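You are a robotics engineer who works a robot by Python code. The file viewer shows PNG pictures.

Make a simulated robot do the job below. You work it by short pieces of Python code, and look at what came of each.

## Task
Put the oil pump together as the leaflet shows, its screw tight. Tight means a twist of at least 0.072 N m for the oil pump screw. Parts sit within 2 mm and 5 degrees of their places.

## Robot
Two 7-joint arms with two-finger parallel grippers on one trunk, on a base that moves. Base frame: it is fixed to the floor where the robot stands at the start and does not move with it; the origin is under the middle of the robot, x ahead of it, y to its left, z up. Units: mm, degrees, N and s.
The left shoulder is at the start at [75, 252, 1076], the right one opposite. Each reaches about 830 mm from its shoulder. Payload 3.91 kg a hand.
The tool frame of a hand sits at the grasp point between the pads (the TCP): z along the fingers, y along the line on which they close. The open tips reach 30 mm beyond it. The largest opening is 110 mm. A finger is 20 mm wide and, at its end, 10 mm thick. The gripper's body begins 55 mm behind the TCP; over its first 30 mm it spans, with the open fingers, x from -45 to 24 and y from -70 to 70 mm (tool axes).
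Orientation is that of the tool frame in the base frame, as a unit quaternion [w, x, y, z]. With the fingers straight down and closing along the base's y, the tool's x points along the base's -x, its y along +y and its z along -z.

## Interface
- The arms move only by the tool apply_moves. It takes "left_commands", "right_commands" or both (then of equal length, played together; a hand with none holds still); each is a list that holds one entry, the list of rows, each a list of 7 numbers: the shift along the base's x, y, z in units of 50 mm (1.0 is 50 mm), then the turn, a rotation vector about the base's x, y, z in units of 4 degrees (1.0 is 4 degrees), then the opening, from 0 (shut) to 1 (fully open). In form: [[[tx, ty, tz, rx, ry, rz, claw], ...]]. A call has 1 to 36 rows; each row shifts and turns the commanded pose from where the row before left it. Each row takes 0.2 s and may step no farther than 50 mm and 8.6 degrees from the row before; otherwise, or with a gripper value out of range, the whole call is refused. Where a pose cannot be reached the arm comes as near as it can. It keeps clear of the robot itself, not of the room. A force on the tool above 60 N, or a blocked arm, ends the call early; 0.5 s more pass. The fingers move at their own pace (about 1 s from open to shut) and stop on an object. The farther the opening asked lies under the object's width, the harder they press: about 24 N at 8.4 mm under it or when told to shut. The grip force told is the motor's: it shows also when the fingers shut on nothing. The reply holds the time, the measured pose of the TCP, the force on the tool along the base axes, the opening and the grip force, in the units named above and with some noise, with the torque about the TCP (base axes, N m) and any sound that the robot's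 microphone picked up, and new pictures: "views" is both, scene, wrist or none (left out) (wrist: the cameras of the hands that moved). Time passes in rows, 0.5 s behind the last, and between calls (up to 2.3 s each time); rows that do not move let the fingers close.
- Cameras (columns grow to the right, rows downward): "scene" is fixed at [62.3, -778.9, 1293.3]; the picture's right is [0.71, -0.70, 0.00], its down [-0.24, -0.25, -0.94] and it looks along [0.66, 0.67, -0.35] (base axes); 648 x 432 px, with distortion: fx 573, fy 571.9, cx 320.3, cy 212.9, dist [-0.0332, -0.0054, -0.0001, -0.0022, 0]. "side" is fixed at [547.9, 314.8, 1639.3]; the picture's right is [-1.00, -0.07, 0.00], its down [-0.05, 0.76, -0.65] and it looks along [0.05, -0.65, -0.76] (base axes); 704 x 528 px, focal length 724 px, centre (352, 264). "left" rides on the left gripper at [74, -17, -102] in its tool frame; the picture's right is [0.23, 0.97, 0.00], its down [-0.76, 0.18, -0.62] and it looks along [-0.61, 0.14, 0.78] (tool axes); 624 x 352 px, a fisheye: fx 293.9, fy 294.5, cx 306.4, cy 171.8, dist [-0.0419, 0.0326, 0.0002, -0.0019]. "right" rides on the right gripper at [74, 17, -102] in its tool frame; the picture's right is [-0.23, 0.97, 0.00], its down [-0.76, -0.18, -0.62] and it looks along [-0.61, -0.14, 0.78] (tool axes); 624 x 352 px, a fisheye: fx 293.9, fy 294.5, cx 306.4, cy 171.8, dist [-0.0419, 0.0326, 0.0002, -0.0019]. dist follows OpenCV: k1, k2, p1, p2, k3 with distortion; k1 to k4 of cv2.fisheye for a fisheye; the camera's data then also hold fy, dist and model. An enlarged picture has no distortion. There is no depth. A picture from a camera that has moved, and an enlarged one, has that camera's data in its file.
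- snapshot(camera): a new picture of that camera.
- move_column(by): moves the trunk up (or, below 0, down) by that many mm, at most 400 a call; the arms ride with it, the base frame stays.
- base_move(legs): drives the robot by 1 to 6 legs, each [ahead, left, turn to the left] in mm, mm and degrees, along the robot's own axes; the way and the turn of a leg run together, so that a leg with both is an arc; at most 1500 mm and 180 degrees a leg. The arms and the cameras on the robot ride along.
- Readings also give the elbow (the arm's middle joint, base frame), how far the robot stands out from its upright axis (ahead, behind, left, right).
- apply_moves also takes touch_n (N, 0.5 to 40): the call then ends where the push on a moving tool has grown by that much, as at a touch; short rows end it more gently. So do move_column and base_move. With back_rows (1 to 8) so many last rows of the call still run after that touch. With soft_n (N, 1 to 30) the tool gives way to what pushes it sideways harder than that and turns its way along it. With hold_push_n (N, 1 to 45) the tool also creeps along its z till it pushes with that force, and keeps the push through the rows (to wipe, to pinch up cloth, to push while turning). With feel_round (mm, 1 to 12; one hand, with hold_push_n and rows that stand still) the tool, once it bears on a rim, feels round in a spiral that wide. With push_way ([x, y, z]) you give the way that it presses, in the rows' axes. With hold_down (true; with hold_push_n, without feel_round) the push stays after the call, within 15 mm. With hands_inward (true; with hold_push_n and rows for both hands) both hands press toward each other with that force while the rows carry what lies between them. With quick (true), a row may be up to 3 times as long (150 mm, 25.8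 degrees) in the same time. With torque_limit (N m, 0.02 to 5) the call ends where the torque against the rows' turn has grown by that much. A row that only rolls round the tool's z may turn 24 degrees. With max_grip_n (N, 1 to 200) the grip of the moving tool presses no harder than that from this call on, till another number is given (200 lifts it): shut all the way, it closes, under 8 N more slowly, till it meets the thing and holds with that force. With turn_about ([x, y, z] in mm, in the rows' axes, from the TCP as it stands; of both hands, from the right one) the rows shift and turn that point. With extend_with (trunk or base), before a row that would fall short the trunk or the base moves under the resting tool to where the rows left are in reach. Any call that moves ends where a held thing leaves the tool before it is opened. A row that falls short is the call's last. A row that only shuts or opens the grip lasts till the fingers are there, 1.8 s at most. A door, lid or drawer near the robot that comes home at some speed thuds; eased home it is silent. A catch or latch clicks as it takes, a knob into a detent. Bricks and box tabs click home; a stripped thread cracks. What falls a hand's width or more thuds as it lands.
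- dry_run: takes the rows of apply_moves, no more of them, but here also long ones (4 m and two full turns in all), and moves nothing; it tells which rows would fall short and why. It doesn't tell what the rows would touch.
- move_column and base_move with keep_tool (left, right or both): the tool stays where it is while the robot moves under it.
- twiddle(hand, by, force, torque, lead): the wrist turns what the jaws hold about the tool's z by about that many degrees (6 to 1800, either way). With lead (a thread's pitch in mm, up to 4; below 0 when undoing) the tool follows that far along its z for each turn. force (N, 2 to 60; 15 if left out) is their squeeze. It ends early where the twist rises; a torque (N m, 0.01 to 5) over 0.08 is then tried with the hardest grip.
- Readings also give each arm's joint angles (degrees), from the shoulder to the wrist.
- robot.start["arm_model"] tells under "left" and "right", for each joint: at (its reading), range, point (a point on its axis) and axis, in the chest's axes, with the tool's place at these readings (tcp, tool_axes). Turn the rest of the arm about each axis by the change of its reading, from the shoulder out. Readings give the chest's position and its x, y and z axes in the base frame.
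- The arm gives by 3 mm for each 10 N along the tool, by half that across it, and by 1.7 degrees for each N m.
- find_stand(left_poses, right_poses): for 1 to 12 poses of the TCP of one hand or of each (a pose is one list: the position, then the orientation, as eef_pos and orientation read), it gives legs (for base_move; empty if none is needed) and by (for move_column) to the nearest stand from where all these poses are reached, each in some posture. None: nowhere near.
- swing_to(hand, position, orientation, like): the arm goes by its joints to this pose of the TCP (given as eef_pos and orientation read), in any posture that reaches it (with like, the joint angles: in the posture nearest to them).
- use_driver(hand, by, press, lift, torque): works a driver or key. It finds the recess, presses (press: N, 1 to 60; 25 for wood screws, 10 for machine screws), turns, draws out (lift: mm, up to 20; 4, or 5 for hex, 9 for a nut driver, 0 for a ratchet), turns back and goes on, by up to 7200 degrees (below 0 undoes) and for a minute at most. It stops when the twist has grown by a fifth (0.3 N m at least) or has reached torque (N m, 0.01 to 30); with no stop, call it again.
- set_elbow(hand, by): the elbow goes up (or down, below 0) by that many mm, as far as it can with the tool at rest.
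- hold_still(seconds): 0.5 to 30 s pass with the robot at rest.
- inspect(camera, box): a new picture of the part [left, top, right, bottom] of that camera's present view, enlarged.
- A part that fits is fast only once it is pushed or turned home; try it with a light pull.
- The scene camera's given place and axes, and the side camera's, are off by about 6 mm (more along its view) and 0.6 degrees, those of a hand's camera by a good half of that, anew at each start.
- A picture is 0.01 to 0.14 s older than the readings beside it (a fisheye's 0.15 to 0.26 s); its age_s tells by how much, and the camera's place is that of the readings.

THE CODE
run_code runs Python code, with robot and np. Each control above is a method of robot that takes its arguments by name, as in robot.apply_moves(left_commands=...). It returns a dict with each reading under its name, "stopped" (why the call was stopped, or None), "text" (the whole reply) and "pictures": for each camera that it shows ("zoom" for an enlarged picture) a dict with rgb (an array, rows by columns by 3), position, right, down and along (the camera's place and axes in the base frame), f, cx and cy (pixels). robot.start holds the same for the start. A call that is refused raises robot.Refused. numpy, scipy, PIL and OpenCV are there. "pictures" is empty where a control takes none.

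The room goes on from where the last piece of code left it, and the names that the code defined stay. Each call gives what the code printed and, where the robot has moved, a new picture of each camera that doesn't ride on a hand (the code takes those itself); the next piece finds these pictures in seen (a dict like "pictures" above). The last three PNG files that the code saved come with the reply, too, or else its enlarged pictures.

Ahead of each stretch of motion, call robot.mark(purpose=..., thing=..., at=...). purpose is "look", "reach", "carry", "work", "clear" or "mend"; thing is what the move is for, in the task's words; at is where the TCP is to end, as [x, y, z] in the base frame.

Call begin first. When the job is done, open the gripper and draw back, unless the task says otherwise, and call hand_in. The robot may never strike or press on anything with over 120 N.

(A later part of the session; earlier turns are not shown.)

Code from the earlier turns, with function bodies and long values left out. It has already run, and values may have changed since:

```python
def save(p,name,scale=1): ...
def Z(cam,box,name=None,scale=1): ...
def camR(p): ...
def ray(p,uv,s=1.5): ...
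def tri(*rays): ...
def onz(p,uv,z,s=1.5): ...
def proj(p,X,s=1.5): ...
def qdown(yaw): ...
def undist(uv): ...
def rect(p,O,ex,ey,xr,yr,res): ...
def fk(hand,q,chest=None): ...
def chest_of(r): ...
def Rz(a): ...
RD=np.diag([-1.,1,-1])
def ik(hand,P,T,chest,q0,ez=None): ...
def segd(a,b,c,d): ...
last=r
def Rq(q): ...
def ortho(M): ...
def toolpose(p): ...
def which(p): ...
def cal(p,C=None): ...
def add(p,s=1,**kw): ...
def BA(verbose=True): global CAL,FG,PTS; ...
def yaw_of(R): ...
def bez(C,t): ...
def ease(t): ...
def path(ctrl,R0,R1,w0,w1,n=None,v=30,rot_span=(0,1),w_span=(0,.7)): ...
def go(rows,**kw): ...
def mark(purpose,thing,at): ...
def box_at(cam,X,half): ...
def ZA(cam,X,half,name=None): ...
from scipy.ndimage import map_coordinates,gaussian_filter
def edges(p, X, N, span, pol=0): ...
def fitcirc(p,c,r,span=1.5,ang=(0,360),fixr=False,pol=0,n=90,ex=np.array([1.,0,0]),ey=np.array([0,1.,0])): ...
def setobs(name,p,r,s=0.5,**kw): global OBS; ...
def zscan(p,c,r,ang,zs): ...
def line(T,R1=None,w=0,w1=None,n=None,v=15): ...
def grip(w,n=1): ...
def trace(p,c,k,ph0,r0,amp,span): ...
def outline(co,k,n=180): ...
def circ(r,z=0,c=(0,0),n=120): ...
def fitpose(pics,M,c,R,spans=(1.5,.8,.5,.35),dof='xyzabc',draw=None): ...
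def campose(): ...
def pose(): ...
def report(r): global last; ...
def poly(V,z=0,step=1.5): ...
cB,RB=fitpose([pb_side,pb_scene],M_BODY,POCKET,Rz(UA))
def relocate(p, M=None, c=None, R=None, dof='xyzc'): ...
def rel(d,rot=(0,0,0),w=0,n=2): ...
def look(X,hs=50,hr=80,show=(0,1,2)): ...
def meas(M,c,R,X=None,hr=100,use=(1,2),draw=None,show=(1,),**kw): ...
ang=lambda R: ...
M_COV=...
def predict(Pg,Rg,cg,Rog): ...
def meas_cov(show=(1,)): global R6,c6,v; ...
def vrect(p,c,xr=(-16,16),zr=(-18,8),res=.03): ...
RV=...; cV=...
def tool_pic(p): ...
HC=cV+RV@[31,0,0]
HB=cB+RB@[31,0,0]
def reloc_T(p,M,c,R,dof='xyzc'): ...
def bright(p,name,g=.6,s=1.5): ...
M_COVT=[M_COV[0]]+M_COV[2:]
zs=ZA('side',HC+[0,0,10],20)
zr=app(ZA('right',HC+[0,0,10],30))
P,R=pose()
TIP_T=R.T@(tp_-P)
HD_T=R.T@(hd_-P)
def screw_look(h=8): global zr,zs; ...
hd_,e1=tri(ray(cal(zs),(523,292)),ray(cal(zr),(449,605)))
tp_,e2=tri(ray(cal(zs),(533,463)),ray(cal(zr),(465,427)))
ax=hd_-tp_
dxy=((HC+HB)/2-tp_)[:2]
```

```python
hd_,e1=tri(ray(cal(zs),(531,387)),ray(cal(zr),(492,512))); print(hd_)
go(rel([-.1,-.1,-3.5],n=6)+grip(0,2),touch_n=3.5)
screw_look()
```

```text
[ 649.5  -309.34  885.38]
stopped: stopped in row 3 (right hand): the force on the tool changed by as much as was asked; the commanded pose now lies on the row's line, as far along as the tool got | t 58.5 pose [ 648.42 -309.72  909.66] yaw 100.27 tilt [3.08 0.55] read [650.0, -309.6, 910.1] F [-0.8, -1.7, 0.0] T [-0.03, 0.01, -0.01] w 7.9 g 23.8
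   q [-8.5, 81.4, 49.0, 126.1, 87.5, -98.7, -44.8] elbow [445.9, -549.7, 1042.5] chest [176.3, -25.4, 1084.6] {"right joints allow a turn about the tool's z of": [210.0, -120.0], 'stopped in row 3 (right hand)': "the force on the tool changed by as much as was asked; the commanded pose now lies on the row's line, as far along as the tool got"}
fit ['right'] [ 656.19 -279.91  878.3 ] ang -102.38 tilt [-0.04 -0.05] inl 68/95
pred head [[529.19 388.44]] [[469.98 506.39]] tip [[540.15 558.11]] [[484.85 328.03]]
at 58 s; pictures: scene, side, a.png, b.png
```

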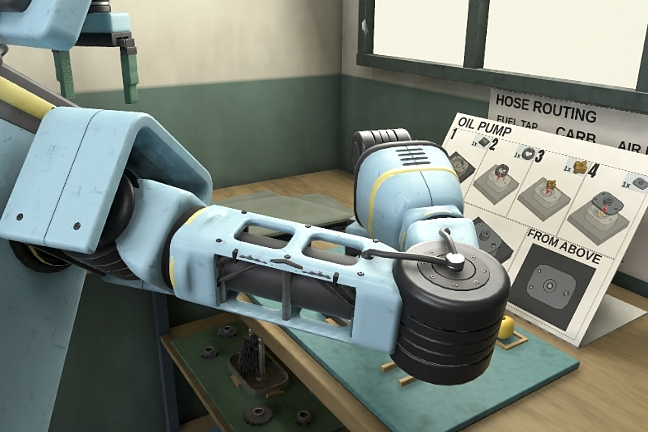

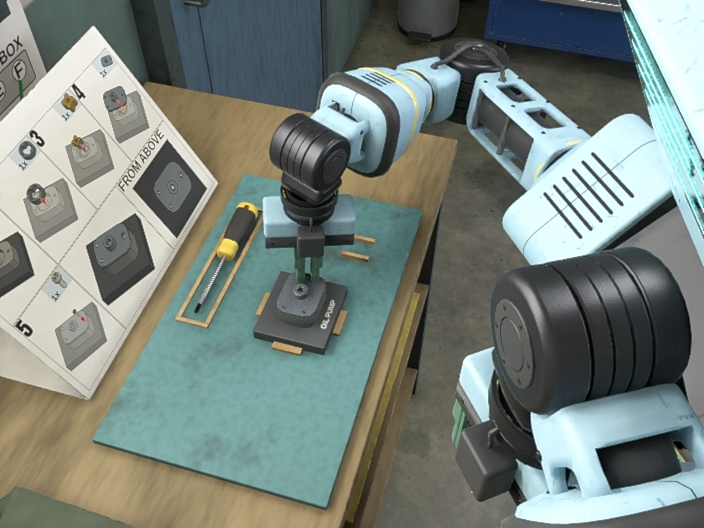

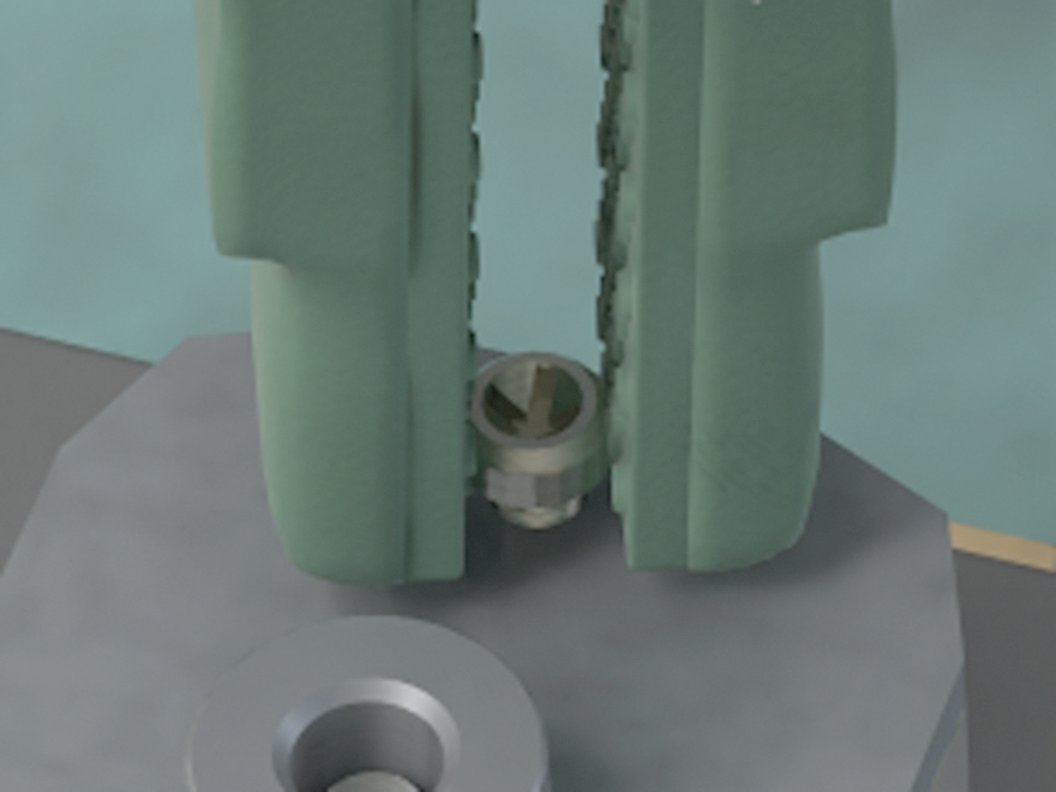

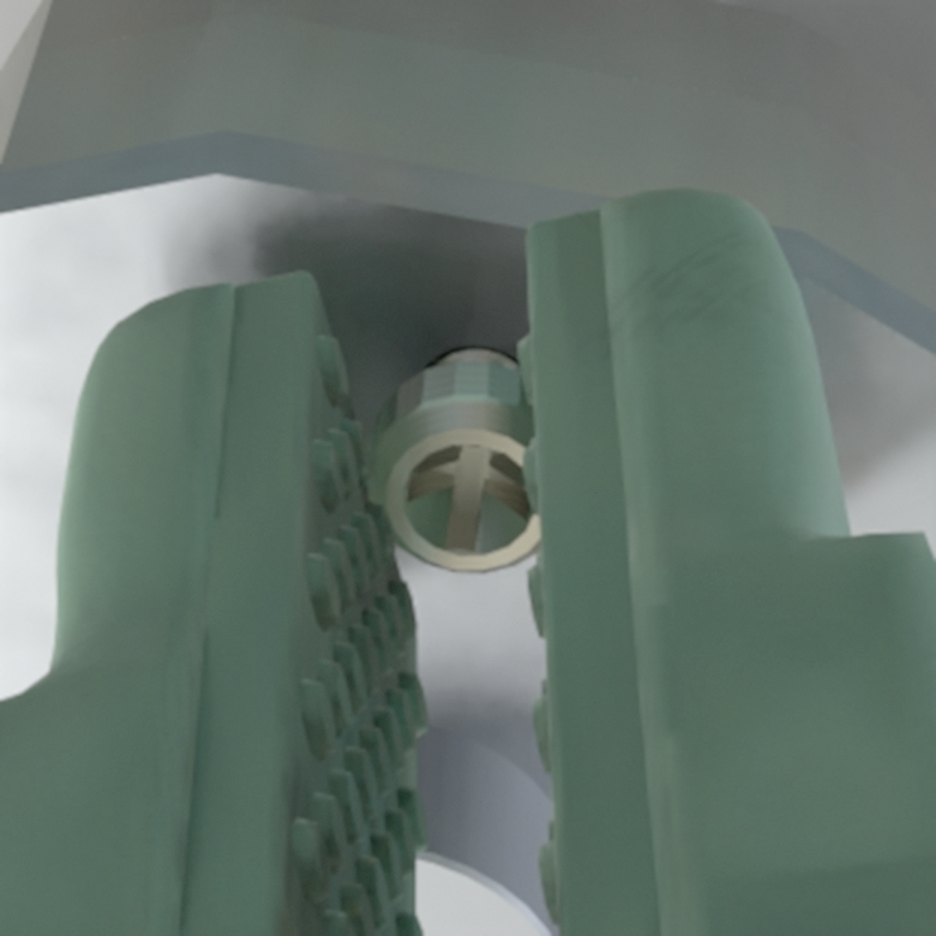

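```python
hd_,e1=tri(ray(cal(zs),(536,400)),ray(cal(zr),(467,501))); print(hd_)
T=np.r_[HB[:2],910.2]; mark('work','oil pump screw',T)
go(grip(15,1)+line(T,Rz(123)@RD,15,n=5)+grip(15,2))
screw_look()
```

```text
[ 649.48 -309.65  883.9 ]
stopped: None | t 60.5 pose [ 648.66 -308.79  909.86] yaw 122.86 tilt [0.3 0.1] read [649.9, -309.0, 910.0] F [0.5, -0.2, 0.2] T [0.01, -0.01, 0.0] w 15.0 g 0.1
   q [-8.0, 83.3, 47.6, 124.2, 90.0, -99.2, -67.5] elbow [452.6, -541.3, 1050.4] chest [176.4, -25.3, 1084.6] {'right_mean force': [0.11, -0.34, -0.01], "right joints allow a turn about the tool's z of": [240.0, -100.0]}
fit ['right'] [ 656.81 -279.14  878.5 ] ang -102.49 tilt [-0.04 -0.05] inl 85/106
pred head [[542.07 396.66]] [[468.97 542.03]] tip [[564.25 561.08]] [[483.9 363.6]]
at 60 s; pictures: scene, side, a.png, b.png
```

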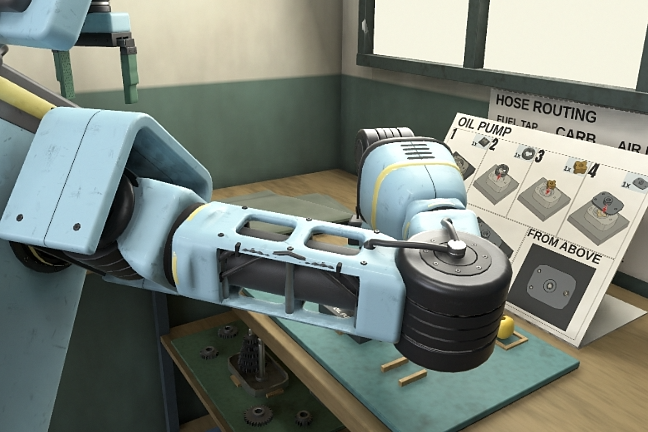

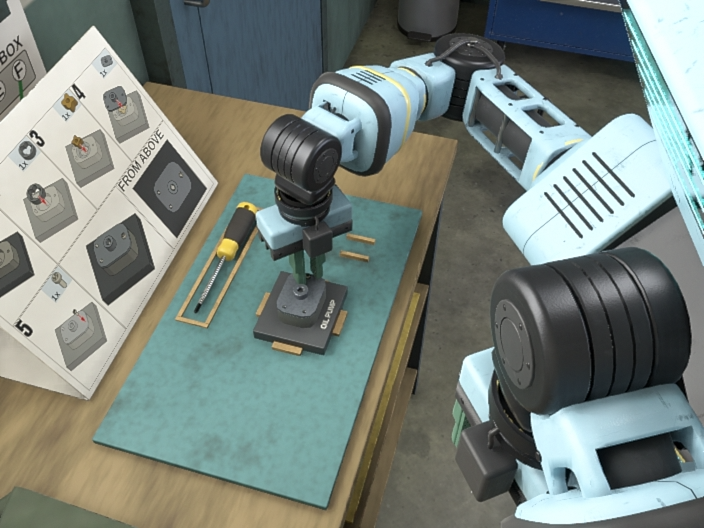

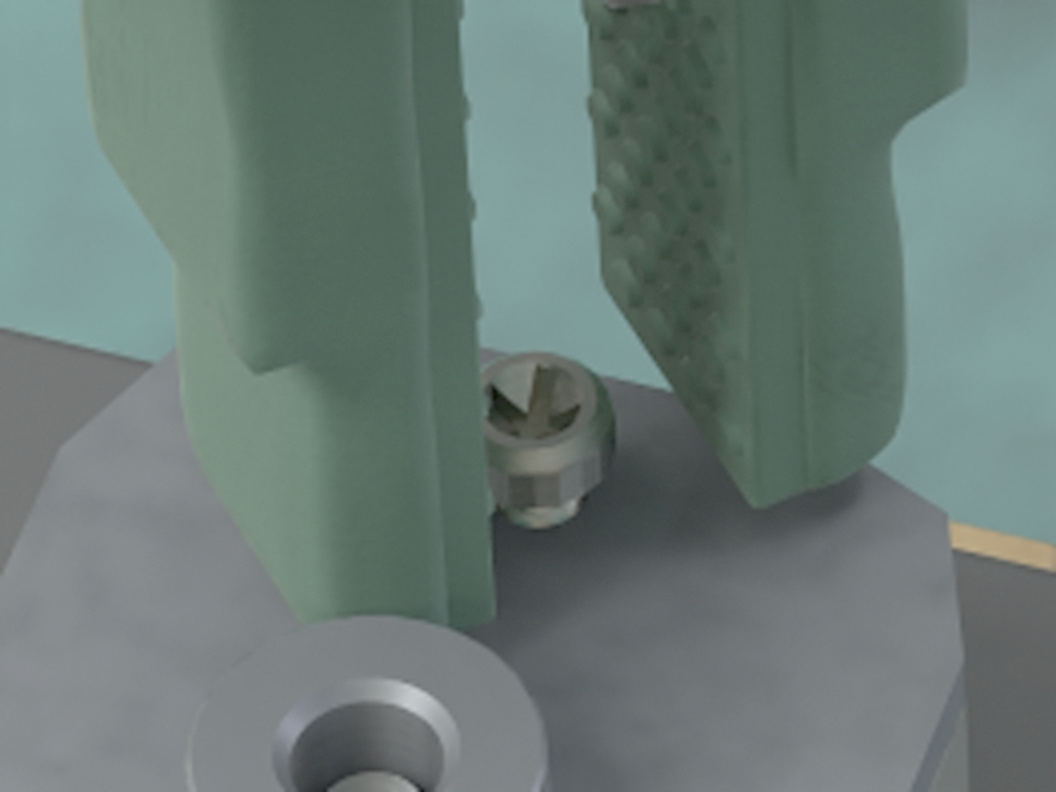

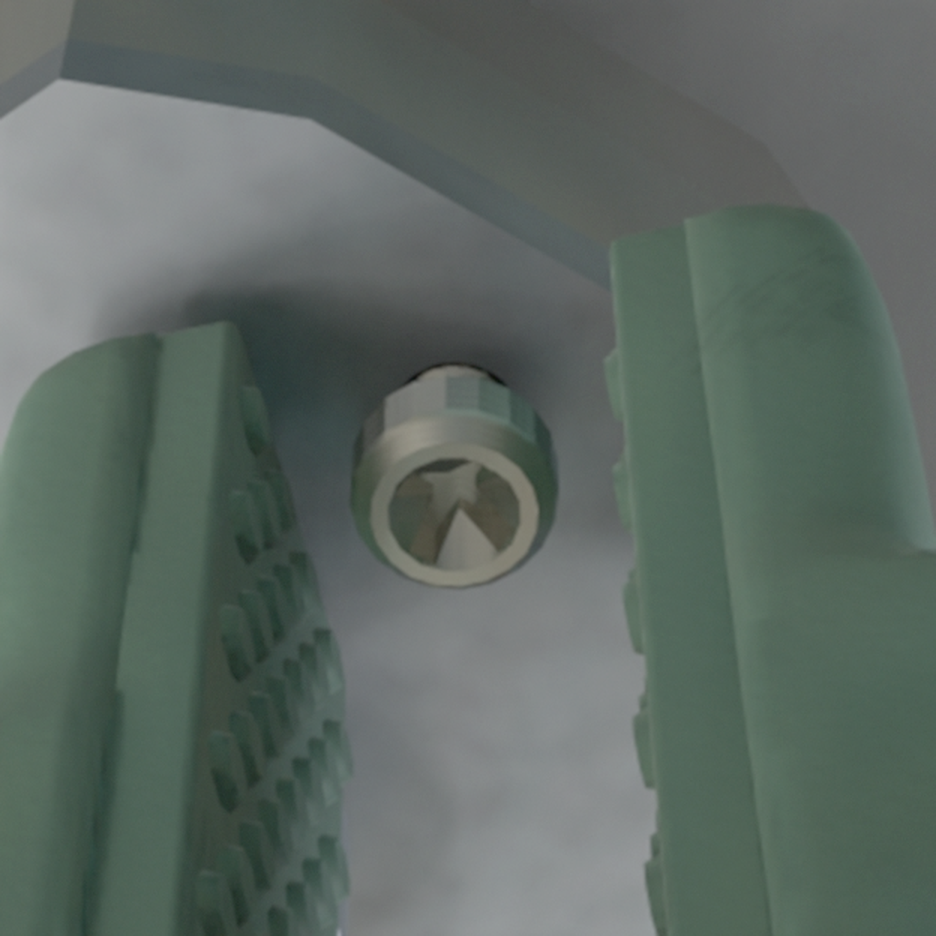

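```python
q=tool_pic(ZA('right',HC+[0,0,8],30)); print('head in tool',onz(q,(455,516),25.9))
r=report(robot.twiddle(hand='right',by=90,force=15,torque=0.05,lead=0.8)); print(r['text'].split('\n')[0], r['text'].split('\n')[-3:])
screw_look()
```

```text
head in tool [ 0.4  -0.71 25.9 ]
stopped: None | t 65.3 pose [ 649.97 -309.51  909.46] yaw 32.94 tilt [ 0.03 -0.07] read [650.4, -309.5, 910.0] F [0.0, -0.3, -0.5] T [-0.02, -0.01, 0.04] w 15.3 g 0.0
   q [9.7, 80.6, 31.8, 123.8, 88.1, -103.1, 22.2] elbow [453.6, -538.4, 1030.5] chest [177.7, -25.9, 1086.9] {'right_mean force': [0.12, 0.42, -0.02], 'fingers rolled': 90.0, 'strokes': 2}
time_s: 65.3 ['chest axes: [[0.7685, 0.3726, -0.5202], [-0.4363, 0.8998, 0.0], [0.4681, 0.227, 0.854]]', 'fingers rolled: 90.0', 'strokes: 2']
fit ['right'] [ 654.82 -279.5   875.82] ang -102.60 tilt [-0.04 -0.05] inl 77/95
pred head [[528.58 395.14]] [[491.16 447.67]] tip [[546.19 574.42]] [[505.29 273.15]]
at 65 s; pictures: scene, side, a.png, b.png
```

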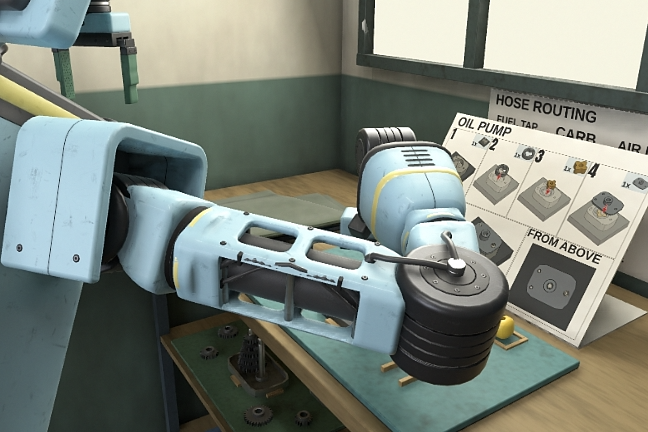

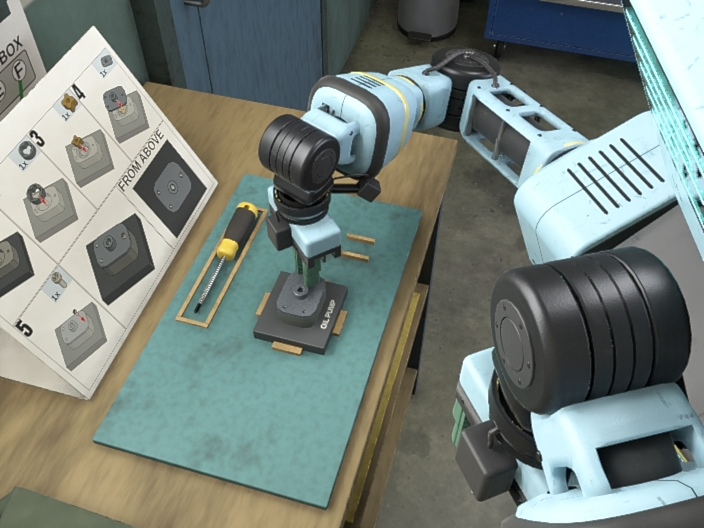

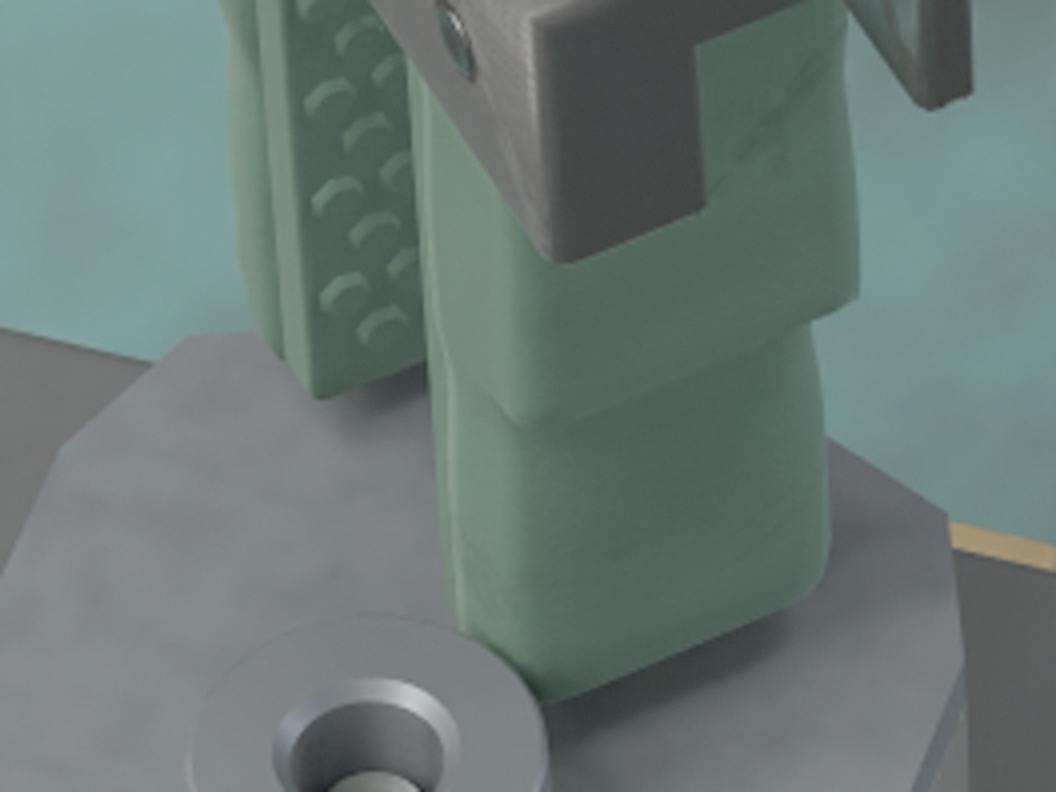

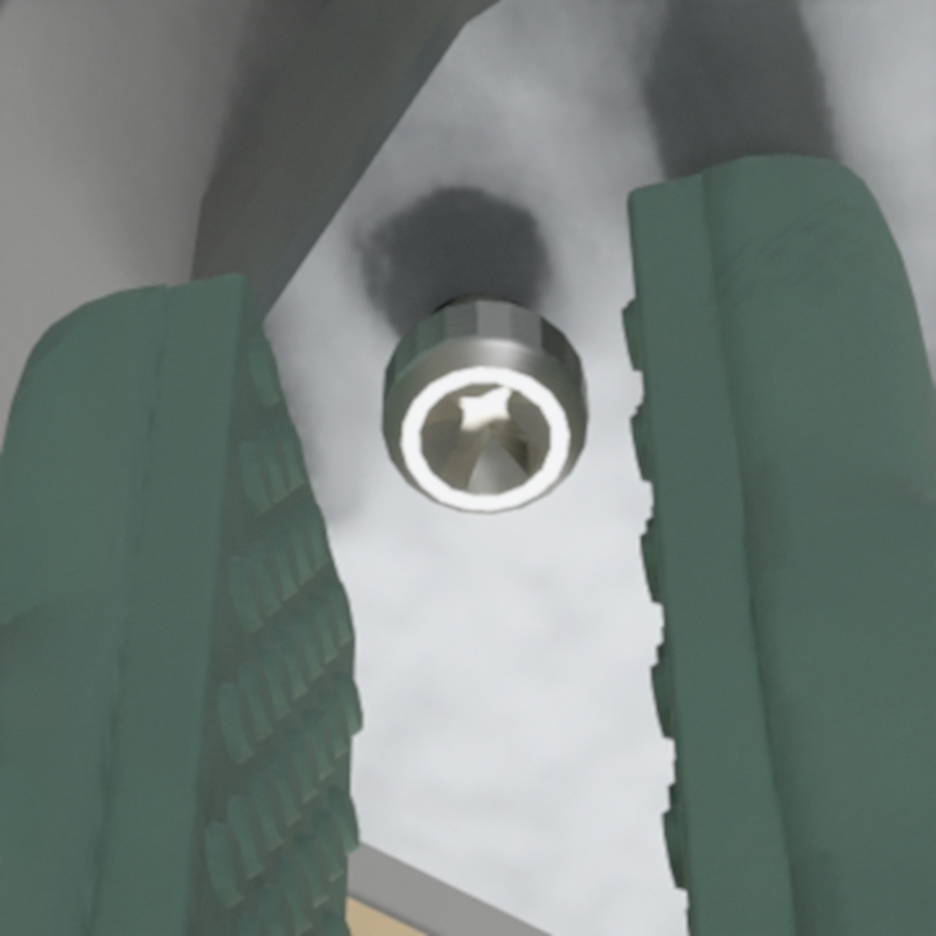

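```python
M_HEAD=[(*circ(3.65,n=48),'top'),(*circ(2.85,n=48),'top')]
def roll(a,w,d=(0,0,0),n=4): return rel(d,rot=(0,0,a),w=w,n=n)
def rollz(a,w,dz=0,n=4):
    R=pose()[1]; return rel([0,0,dz],rot=-R[:,2]*a,w=w,n=n)
def head_z(z0,name=None):
    p=ZA('side',HC+[0,0,8],20)
    if name: bright(p,name)
    best=None
    for z in np.arange(z0-.8,z0+.5,.02):
        c=np.r_[HB[:2],z]; tot=0
        if 'sm' not in p: p['sm']=[gaussian_filter(p['rgb'][...,k].astype(float),0.8) for k in range(3)]
        # ring template: bright even ring between 2.95 and 3.55 mm
        X=np.vstack([circ(r_,n=60)[0] for r_ in(3.0,3.25,3.5)]); X=X[X[:,0]<2.2]
        uv=proj(cal(p),X+c,1)-.5; I=map_coordinates(p['sm'][0],[uv[:,1],uv[:,0]],order=1)
        s=np.std(I)
        if best is None or s<best[0]: best=(s,z)
    return round(best[1],2),round(best[0],1)
def short(r):
    global last
    last=r;P,R=pose(); print('t',r['time_s'],r['stopped'],P-np.r_[HB[:2],0],'yaw %.1f'%yaw_of(R),np.degrees(R[:2,2]),'F',r['right_wrist_force'],'Tz',r['right_ft_torque'][2],'w',r['right_width'],'el',r['right_elbow'][2]); return r
try:
    short(robot.apply_moves(right_commands=[rollz(90,15)+grip(15)]))
except robot.Refused as e:
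    print('refused',e)
    short(robot.apply_moves(right_commands=[rollz(90,15)+grip(15)],torque_limit=0.3))
print(head_z(884.0,'a.png'))
```

```text
t 66.7 None [  0.32   0.67 910.55] yaw 123.1 [-0.2  -0.04] F [0.8, -0.1, 0.5] Tz 0.02 w 15.3 el 1033.2
(np.float64(883.64), np.float64(7.1))
at 67 s; pictures: scene, side, a.png
```

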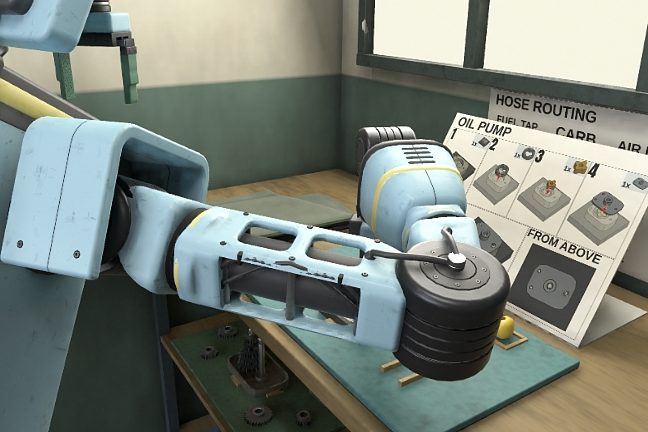

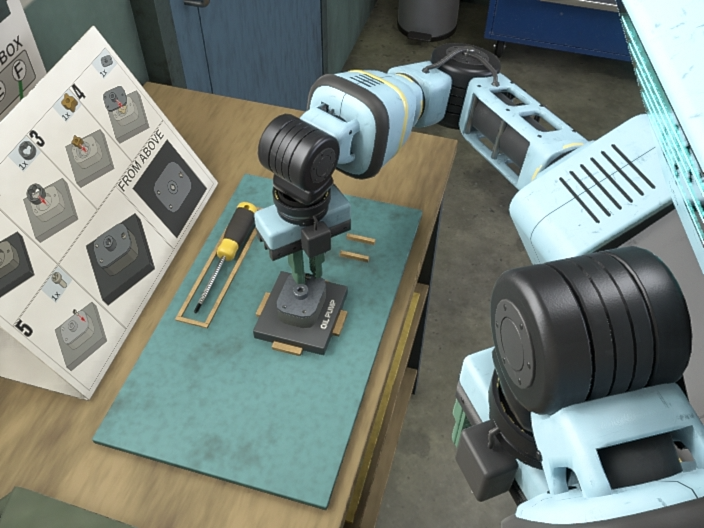

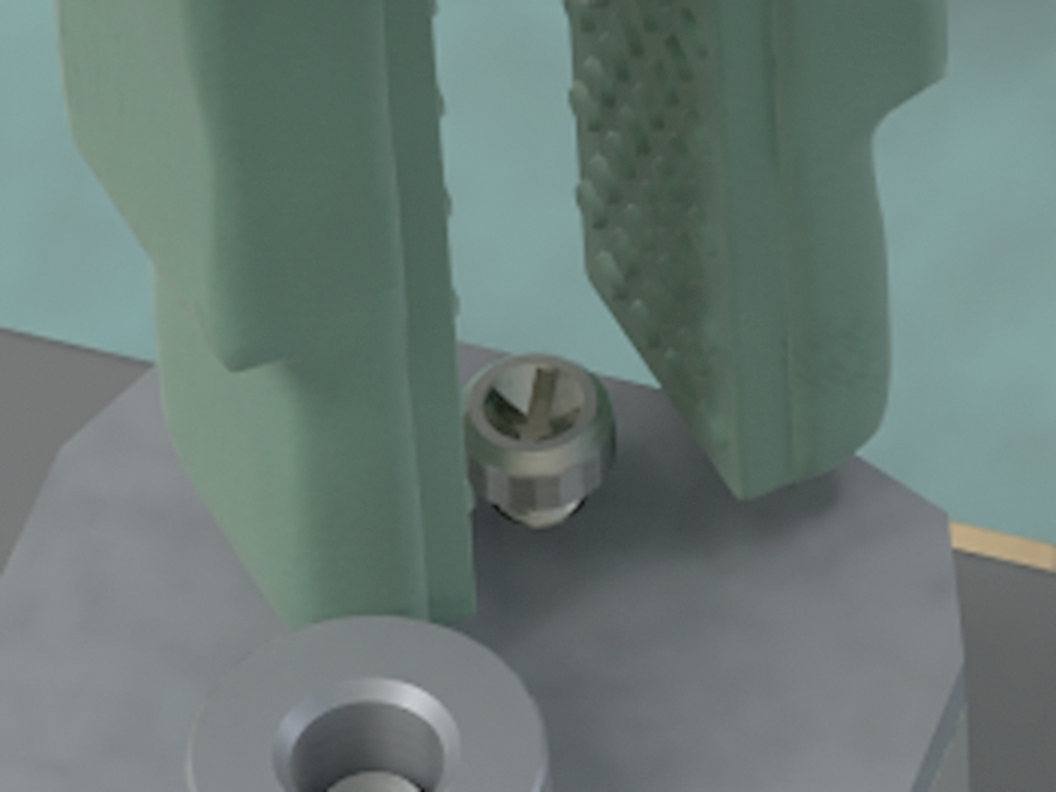

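```python
hz=883.64; HZ=[hz]
def stroke(wg=4.5,tl=0.06):
    global hz
    P,R=pose(); e=np.r_[HB[:2],max(hz+25.9,906.9)]-P; d=np.clip(.4*e,-.5,.5)
    ax_=-R[:,2]; dz=-.2 if hz+25.7>906.9 else 0
    rows=rel(d,w=15,n=1)*(np.linalg.norm(e)>1.0)+grip(wg)+rel([0,0,dz],rot=-90*ax_,w=wg,n=4)
    r=robot.apply_moves(right_commands=[rows],torque_limit=tl)
    print('  turn:',r['stopped'],'F',r['right_wrist_force'],'T',r['right_ft_torque'],'w',r['right_width'],'g',r['right_grasp_force'],'yaw %.1f'%yaw_of(Rq(r['right_orientation'])))
    if r['stopped']: short(r); return False
    a=123-yaw_of(Rq(r['right_orientation']))
    r=short(robot.apply_moves(right_commands=[grip(15)+rel([0,0,0],rot=a*ax_,w=15,n=4)]))
    hz,s=head_z(hz-.1,'a.png'); HZ.append(hz); print('  head',hz,s)
    return not r['stopped']
for i in range(3):
    if not stroke(): break
```

```text
Traceback (most recent call last):
  File "code55", line 16, in <module>
    if not stroke(): break
           ~~~~~~^^
  File "code55", line 7, in stroke
    rows=rel(d,w=15,n=1)*(np.linalg.norm(e)>1.0)+grip(wg)+rel([0,0,dz],rot=-90*ax_,w=wg,n=4)
         ~~~~~~~~~~~~~~~^^~~~~~~~~~~~~~~~~~~~~~~
TypeError: can't multiply sequence by non-int of type 'numpy.bool'
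at 67 s; pictures: none, as the robot has not moved
```

```python
def stroke(wg=4.5,tl=0.06):
    global hz
    P,R=pose(); e=np.r_[HB[:2],max(hz+25.9,906.9)]-P; d=np.clip(.4*e,-.5,.5)
    ax_=-R[:,2]; dz=-.2 if hz+25.7>906.9 else 0
    rows=(rel(d,w=15,n=1) if np.linalg.norm(e)>1.0 else [])+grip(wg)+rel([0,0,dz],rot=-90*ax_,w=wg,n=4)
    r=robot.apply_moves(right_commands=[rows],torque_limit=tl)
    print('  turn:',r['stopped'],'F',r['right_wrist_force'],'T',r['right_ft_torque'],'w',r['right_width'],'g',r['right_grasp_force'],'yaw %.1f'%yaw_of(Rq(r['right_orientation'])))
    if r['stopped']: short(r); return False
    a=123-yaw_of(Rq(r['right_orientation']))
    r=short(robot.apply_moves(right_commands=[grip(15)+rel([0,0,0],rot=a*ax_,w=15,n=4)]))
    hz,s=head_z(hz-.1,'a.png'); HZ.append(hz); print('  head',hz,s)
    return not r['stopped']
for i in range(3):
    if not stroke(): break
```

```text
turn: None F [0.2, 0.1, 3.0] T [0.02, 0.01, 0.03] w 8.5 g 9.8 yaw 32.8
t 70.1 None [ -0.4    1.14 909.18] yaw 123.5 [-0.22  0.06] F [-0.5, 0.2, -0.5] Tz -0.02 w 15.3 el 1036.6
  head 883.42 6.2
  turn: None F [0.1, 4.7, 0.2] T [0.1, -0.03, 0.0] w 8.0 g 17.5 yaw 33.4
t 73.9 None [  0.15   0.24 910.58] yaw 123.1 [ 0.09 -0.13] F [-0.1, -0.1, -0.3] Tz -0.02 w 15.0 el 1026.9
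  head 883.32 6.3
  turn: None F [-3.1, 4.2, 2.6] T [0.11, 0.11, 0.0] w 8.5 g 9.2 yaw 32.5
t 77.9 None [ -0.41  -0.19 908.39] yaw 123.7 [-0.1   0.15] F [0.2, 0.4, 0.6] Tz -0.03 w 15.3 el 1025.7
  head 883.18 6.5
at 78 s; pictures: scene, side, a.png
```

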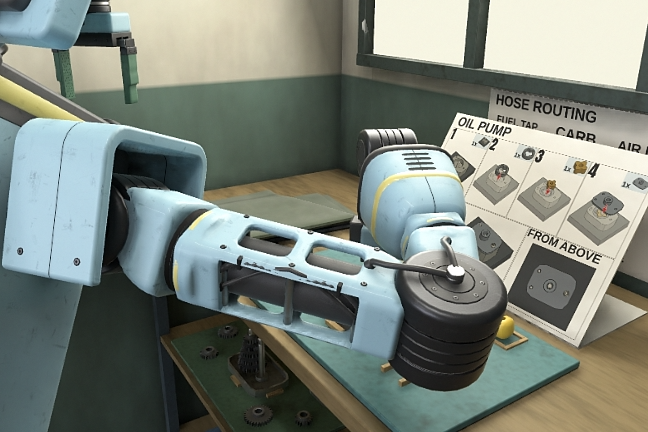

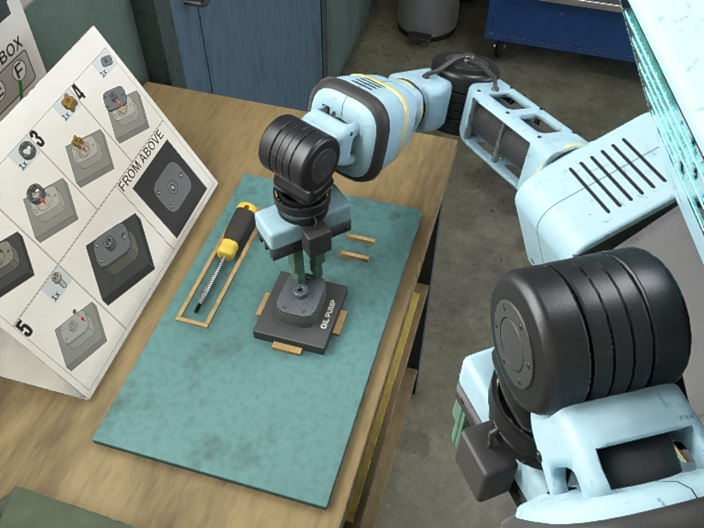

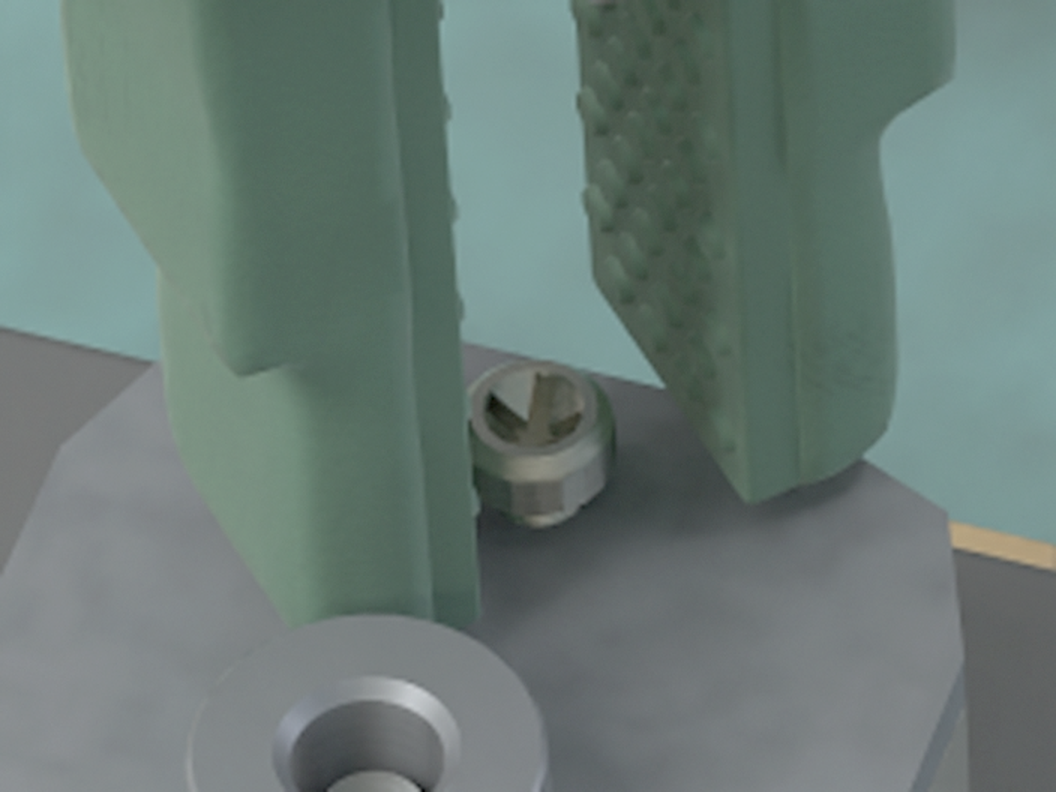

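```python
mark('work','oil pump screw',np.r_[HB[:2],906.9])
for i in range(12):
    if not stroke() or hz<881.1: break
```

```text
turn: None F [-1.8, 2.8, 0.2] T [0.09, 0.08, -0.01] w 8.1 g 17.6 yaw 33.4
t 81.2 None [ -0.73  -0.42 908.04] yaw 123.4 [0.06 0.03] F [0.1, 0.2, 0.0] Tz 0.0 w 15.1 el 1029.1
  head 883.0 5.7
  turn: None F [-1.8, 3.3, -0.3] T [0.02, 0.08, 0.0] w 8.6 g 10.0 yaw 32.9
t 84.8 None [  1.03   0.26 907.17] yaw 123.2 [-0.14 -0.06] F [0.5, 0.8, -0.9] Tz 0.01 w 15.6 el 1027.8
  head 882.86 6.7
  turn: None F [-4.3, -0.7, 0.2] T [0.0, 0.11, -0.02] w 8.1 g 17.2 yaw 32.8
t 88.8 None [  0.14   0.17 908.56] yaw 123.6 [ 0.14 -0.14] F [-0.1, 0.3, 0.4] Tz -0.04 w 15.0 el 1026.6
  head 882.64 6.5
  turn: None F [-2.5, 2.7, -0.1] T [0.07, 0.06, 0.0] w 8.5 g 9.7 yaw 33.1
t 91.9 None [  0.27   0.3  906.73] yaw 123.3 [-0.18  0.22] F [1.1, 0.5, -0.8] Tz -0.02 w 15.3 el 1021.2
  head 882.44 6.2
  turn: None F [-2.3, -2.5, 0.1] T [-0.1, 0.05, 0.05] w 8.2 g 17.2 yaw 32.9
t 95.5 None [ -0.05   0.67 906.57] yaw 123.6 [-0.1   0.08] F [0.8, -0.3, -0.1] Tz 0.01 w 15.1 el 1026.3
  head 882.22 6.0
  turn: None F [-0.5, 3.8, 0.5] T [0.1, 0.03, 0.05] w 8.4 g 9.6 yaw 32.9
t 99.4 None [  0.03  -0.49 907.52] yaw 123.5 [-0.01 -0.05] F [-0.4, -0.4, -0.6] Tz 0.01 w 15.3 el 1023.5
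  head 882.08 6.4
  turn: None F [-2.7, 2.2, 2.9] T [0.06, 0.06, -0.03] w 8.3 g 17.5 yaw 33.1
t 103.2 None [ -0.22  -0.51 907.03] yaw 123.7 [-0.11  0.13] F [-0.7, 0.9, -0.3] Tz 0.01 w 15.4 el 1021.6
  head 881.94 6.8
  turn: None F [1.9, 2.6, 0.1] T [0.1, -0.07, 0.05] w 8.5 g 10.0 yaw 33.1
t 106.3 None [ -0.18  -0.01 906.44] yaw 123.2 [-0.11  0.09] F [0.3, -0.8, 0.1] Tz 0.0 w 15.2 el 1021.6
  head 881.76 7.9
  turn: None F [1.4, 2.6, -0.5] T [0.04, -0.07, 0.02] w 8.1 g 16.9 yaw 33.1
t 110.1 None [ -0.25  -0.22 906.88] yaw 123.5 [0.03 0.17] F [-0.5, -0.5, -1.0] Tz 0.01 w 15.2 el 1020.1
  head 881.82 9.7
  turn: None F [-1.5, 1.4, -0.6] T [0.07, 0.05, 0.02] w 8.1 g 9.6 yaw 33.0
t 113.5 None [  0.03   0.25 906.74] yaw 123.5 [-0.1   0.08] F [-0.2, -0.3, 0.0] Tz 0.0 w 15.3 el 1023.3
  head 881.72 11.3
  turn: None F [-0.9, 1.6, 2.5] T [0.04, 0.04, 0.0] w 8.4 g 11.5 yaw 33.0
t 117.2 None [ -0.86  -0.08 907.49] yaw 123.3 [-0.11 -0.24] F [-0.1, 0.4, 0.1] Tz -0.02 w 15.1 el 1022.7
  head 881.56 10.5
  turn: None F [2.6, 1.9, 3.9] T [0.07, -0.01, 0.01] w 7.9 g 17.4 yaw 32.8
t 120.8 None [ -0.49  -1.01 906.22] yaw 123.8 [-0.02  0.19] F [-0.8, 0.4, 3.1] Tz -0.03 w 15.3 el 1017.4
  head 881.34 9.3
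at 121 s; pictures: scene, side, a.png
```

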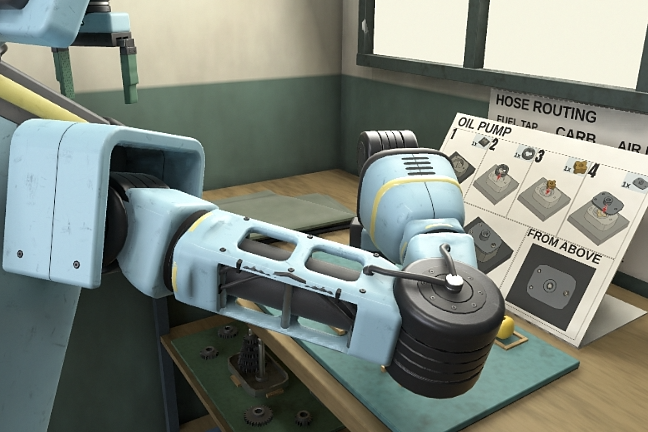

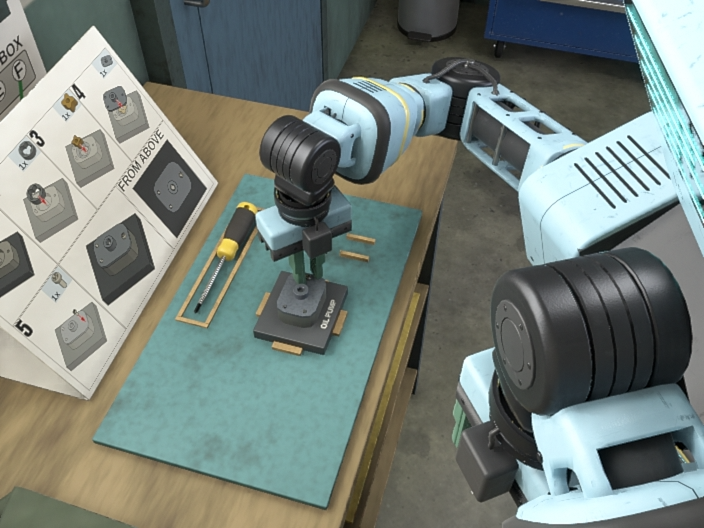

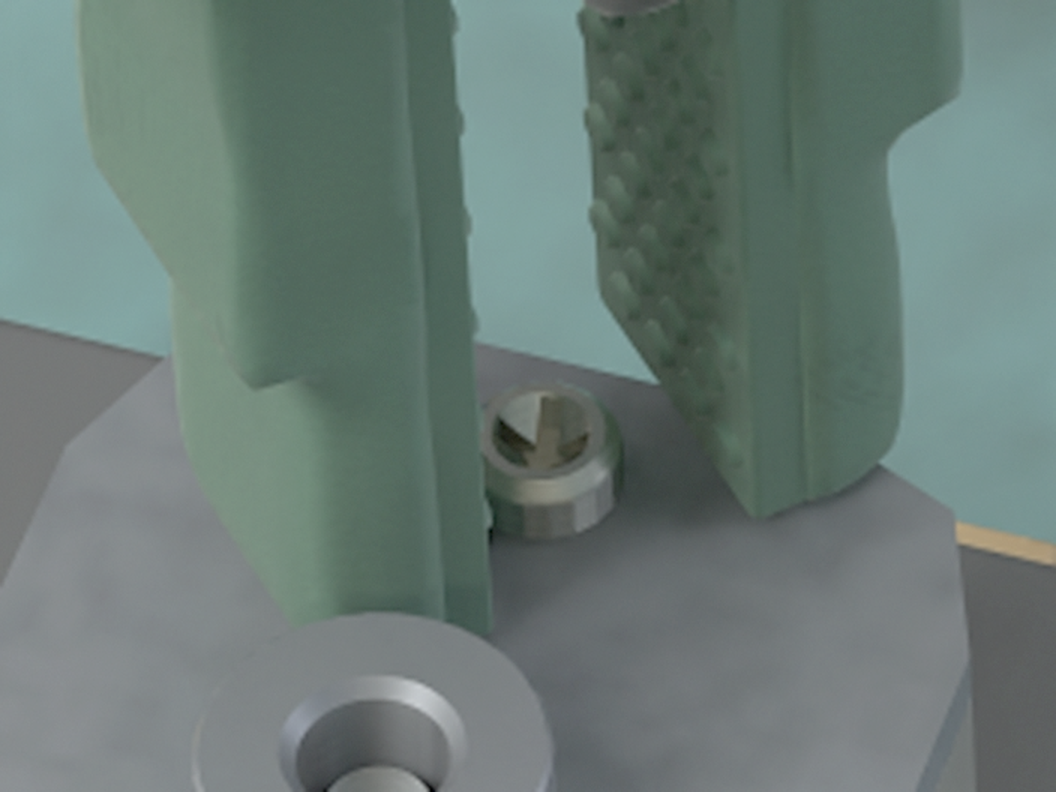

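```python
def head_fit(z0,name='a.png'):
    global cV,RV,HB,HC
    p=ZA('side',cB,50); cV,RV=fitpose([p],M_COV,cV,RV,dof='xyc',spans=(.8,.5,.35)); HC=cV+RV@[31,0,0]
    p=ZA('side',HC+[0,0,8],20); bright(p,name); sm=gaussian_filter(p['rgb'][...,0].astype(float),.8); q=cal(p)
    X=np.vstack([circ(r_,n=60)[0] for r_ in(3.0,3.25,3.5)]); X=X[X[:,0]<2.6]; best=[]
    for z in np.arange(z0-1,z0+.6,.03):
        for dx in np.arange(-.4,.41,.05):
            uv=proj(q,X+[HC[0]+dx,HC[1],z],1)-.5; best.append((np.std(map_coordinates(sm,[uv[:,1],uv[:,0]],order=1)),z,dx))
    s,z,dx=min(best); print('HC',HC,'head z %.2f dx %.2f s %.1f'%(z,dx,s)); HB=np.r_[HC[0]+dx,HC[1],HB[2]]; return z
hz=head_fit(881.0)
zr=ZA('right',HC+[0,0,4],40);bright(zr,'b.png')
```

```text
fit ['side'] [ 655.7  -279.64  876.  ] ang -102.32 tilt [-0.04 -0.05] inl 144/162
HC [ 649.09 -309.92  875.97] head z 880.84 dx -0.05 s 5.6
at 121 s; pictures: a.png, b.png
```

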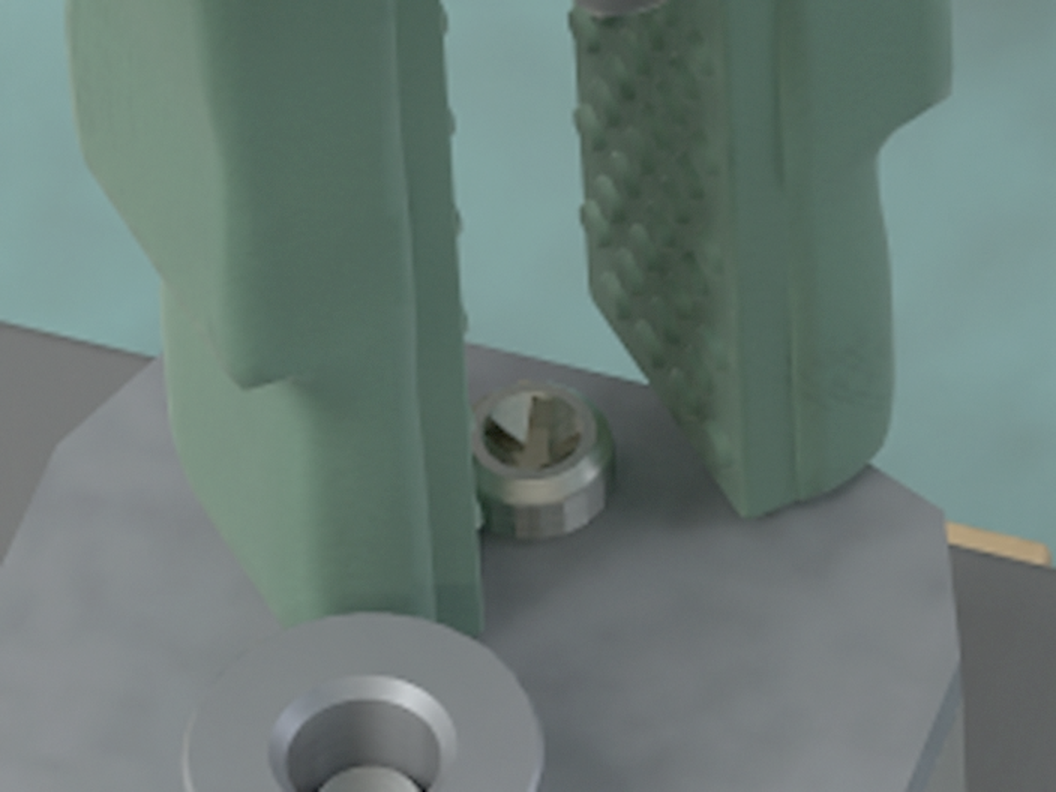

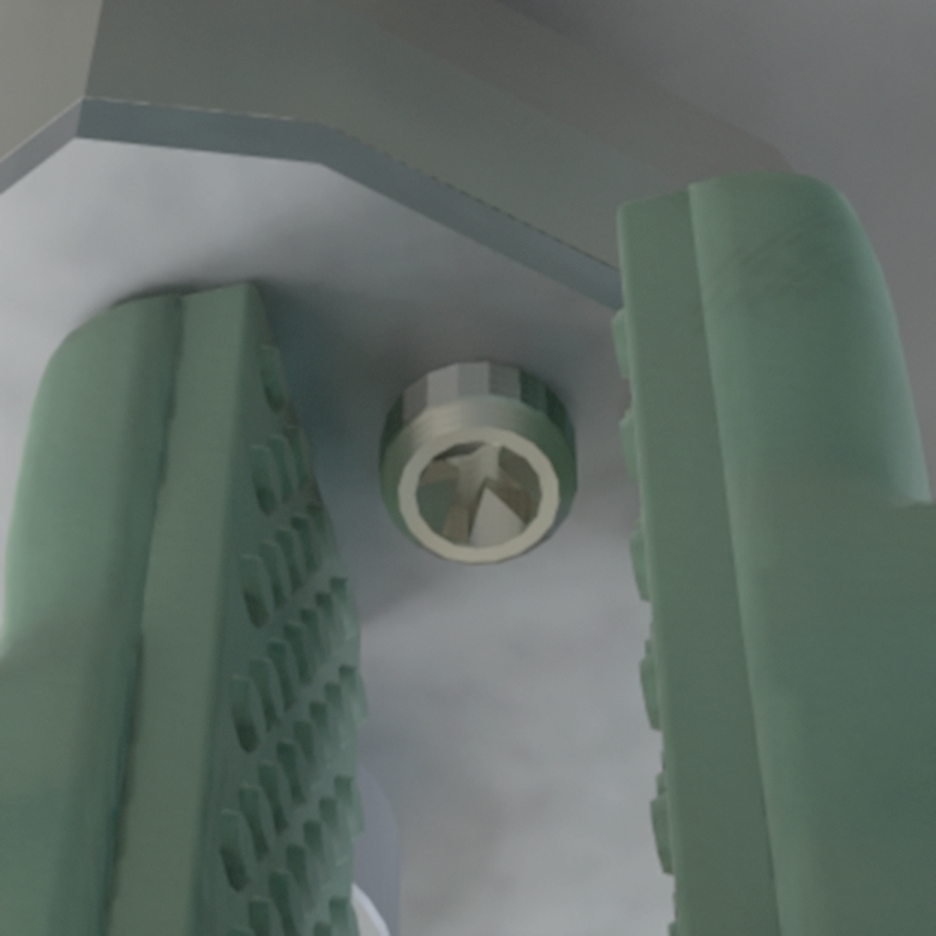

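```python
def stroke2(wg=4.5,tl=0.05,pre=None,n=5):
    global hz
    P,R=pose(); e=np.r_[HB[:2],907.1]-P; d=np.clip(.4*e,-.5,.5)
    if pre is not None: d=np.array(pre)
    ax_=-R[:,2]
    rows=(rel(d,w=15,n=1) if (np.linalg.norm(e)>.9 or pre is not None) else [])+grip(wg)+rel([0,0,0],rot=-90*ax_,w=wg,n=n)
    r=robot.apply_moves(right_commands=[rows],torque_limit=tl)
    print('  turn:',r['stopped'],'F',r['right_wrist_force'],'T',r['right_ft_torque'],'w',r['right_width'],'g',r['right_grasp_force'],'yaw %.1f'%yaw_of(Rq(r['right_orientation'])))
    if r['stopped']: short(r); return False
    a=123-yaw_of(Rq(r['right_orientation']))
    r=short(robot.apply_moves(right_commands=[grip(15)+rel([0,0,0],rot=a*ax_,w=15,n=4)]))
    hz=head_fit(hz-.1); HZ.append(hz)
    return not r['stopped']
ok=stroke2(pre=[0,.3,1.0])
for i in range(3):
    if not ok: break
    ok=stroke2(n=6)
zr=ZA('right',HC+[0,0,4],40);bright(zr,'b.png')
```

```text
turn: None F [-0.5, -0.1, -0.6] T [0.0, 0.04, -0.01] w 8.3 g 9.6 yaw 33.4
t 124.7 None [  0.37   0.18 907.75] yaw 123.1 [-0.02  0.27] F [0.8, 0.1, 0.6] Tz -0.02 w 15.2 el 1019.1
fit ['side'] [ 655.81 -279.46  876.  ] ang -102.64 tilt [-0.04 -0.05] inl 152/169
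HC [ 649.03 -309.71  875.97] head z 880.91 dx -0.00 s 6.1
  turn: None F [-0.9, 0.0, -0.9] T [0.02, -0.05, -0.02] w 7.6 g 17.0 yaw 32.7
t 128.5 None [  1.21  -0.19 906.6 ] yaw 123.6 [-0.03 -0.13] F [1.0, -0.7, 0.8] Tz 0.02 w 14.6 el 1024.7
fit ['side'] [ 655.82 -279.46  876.  ] ang -102.63 tilt [-0.04 -0.05] inl 146/170
HC [ 649.04 -309.71  875.97] head z 880.71 dx -0.00 s 6.6
  turn: None F [4.3, 0.0, -0.4] T [-0.02, -0.07, 0.02] w 8.0 g 16.7 yaw 32.8
t 132.3 None [ -0.69   0.44 906.79] yaw 123.7 [0.22 0.03] F [-0.3, 0.3, -0.1] Tz 0.01 w 15.0 el 1018.9
fit ['side'] [ 655.8  -279.48  876.  ] ang -102.64 tilt [-0.04 -0.05] inl 152/170
HC [ 649.01 -309.73  875.97] head z 880.51 dx -0.05 s 5.9
  turn: None F [0.1, 0.8, -0.1] T [0.01, 0.0, 0.02] w 8.1 g 10.5 yaw 33.4
t 136.0 None [ -0.43  -0.92 906.21] yaw 123.1 [-0.02  0.05] F [-0.7, 0.2, -0.2] Tz 0.0 w 15.2 el 1018.9
fit ['side'] [ 655.71 -279.45  876.  ] ang -102.42 tilt [-0.04 -0.05] inl 143/162
HC [ 649.04 -309.73  875.97] head z 880.31 dx -0.05 s 4.9
at 136 s; pictures: scene, side, a.png, b.png
```

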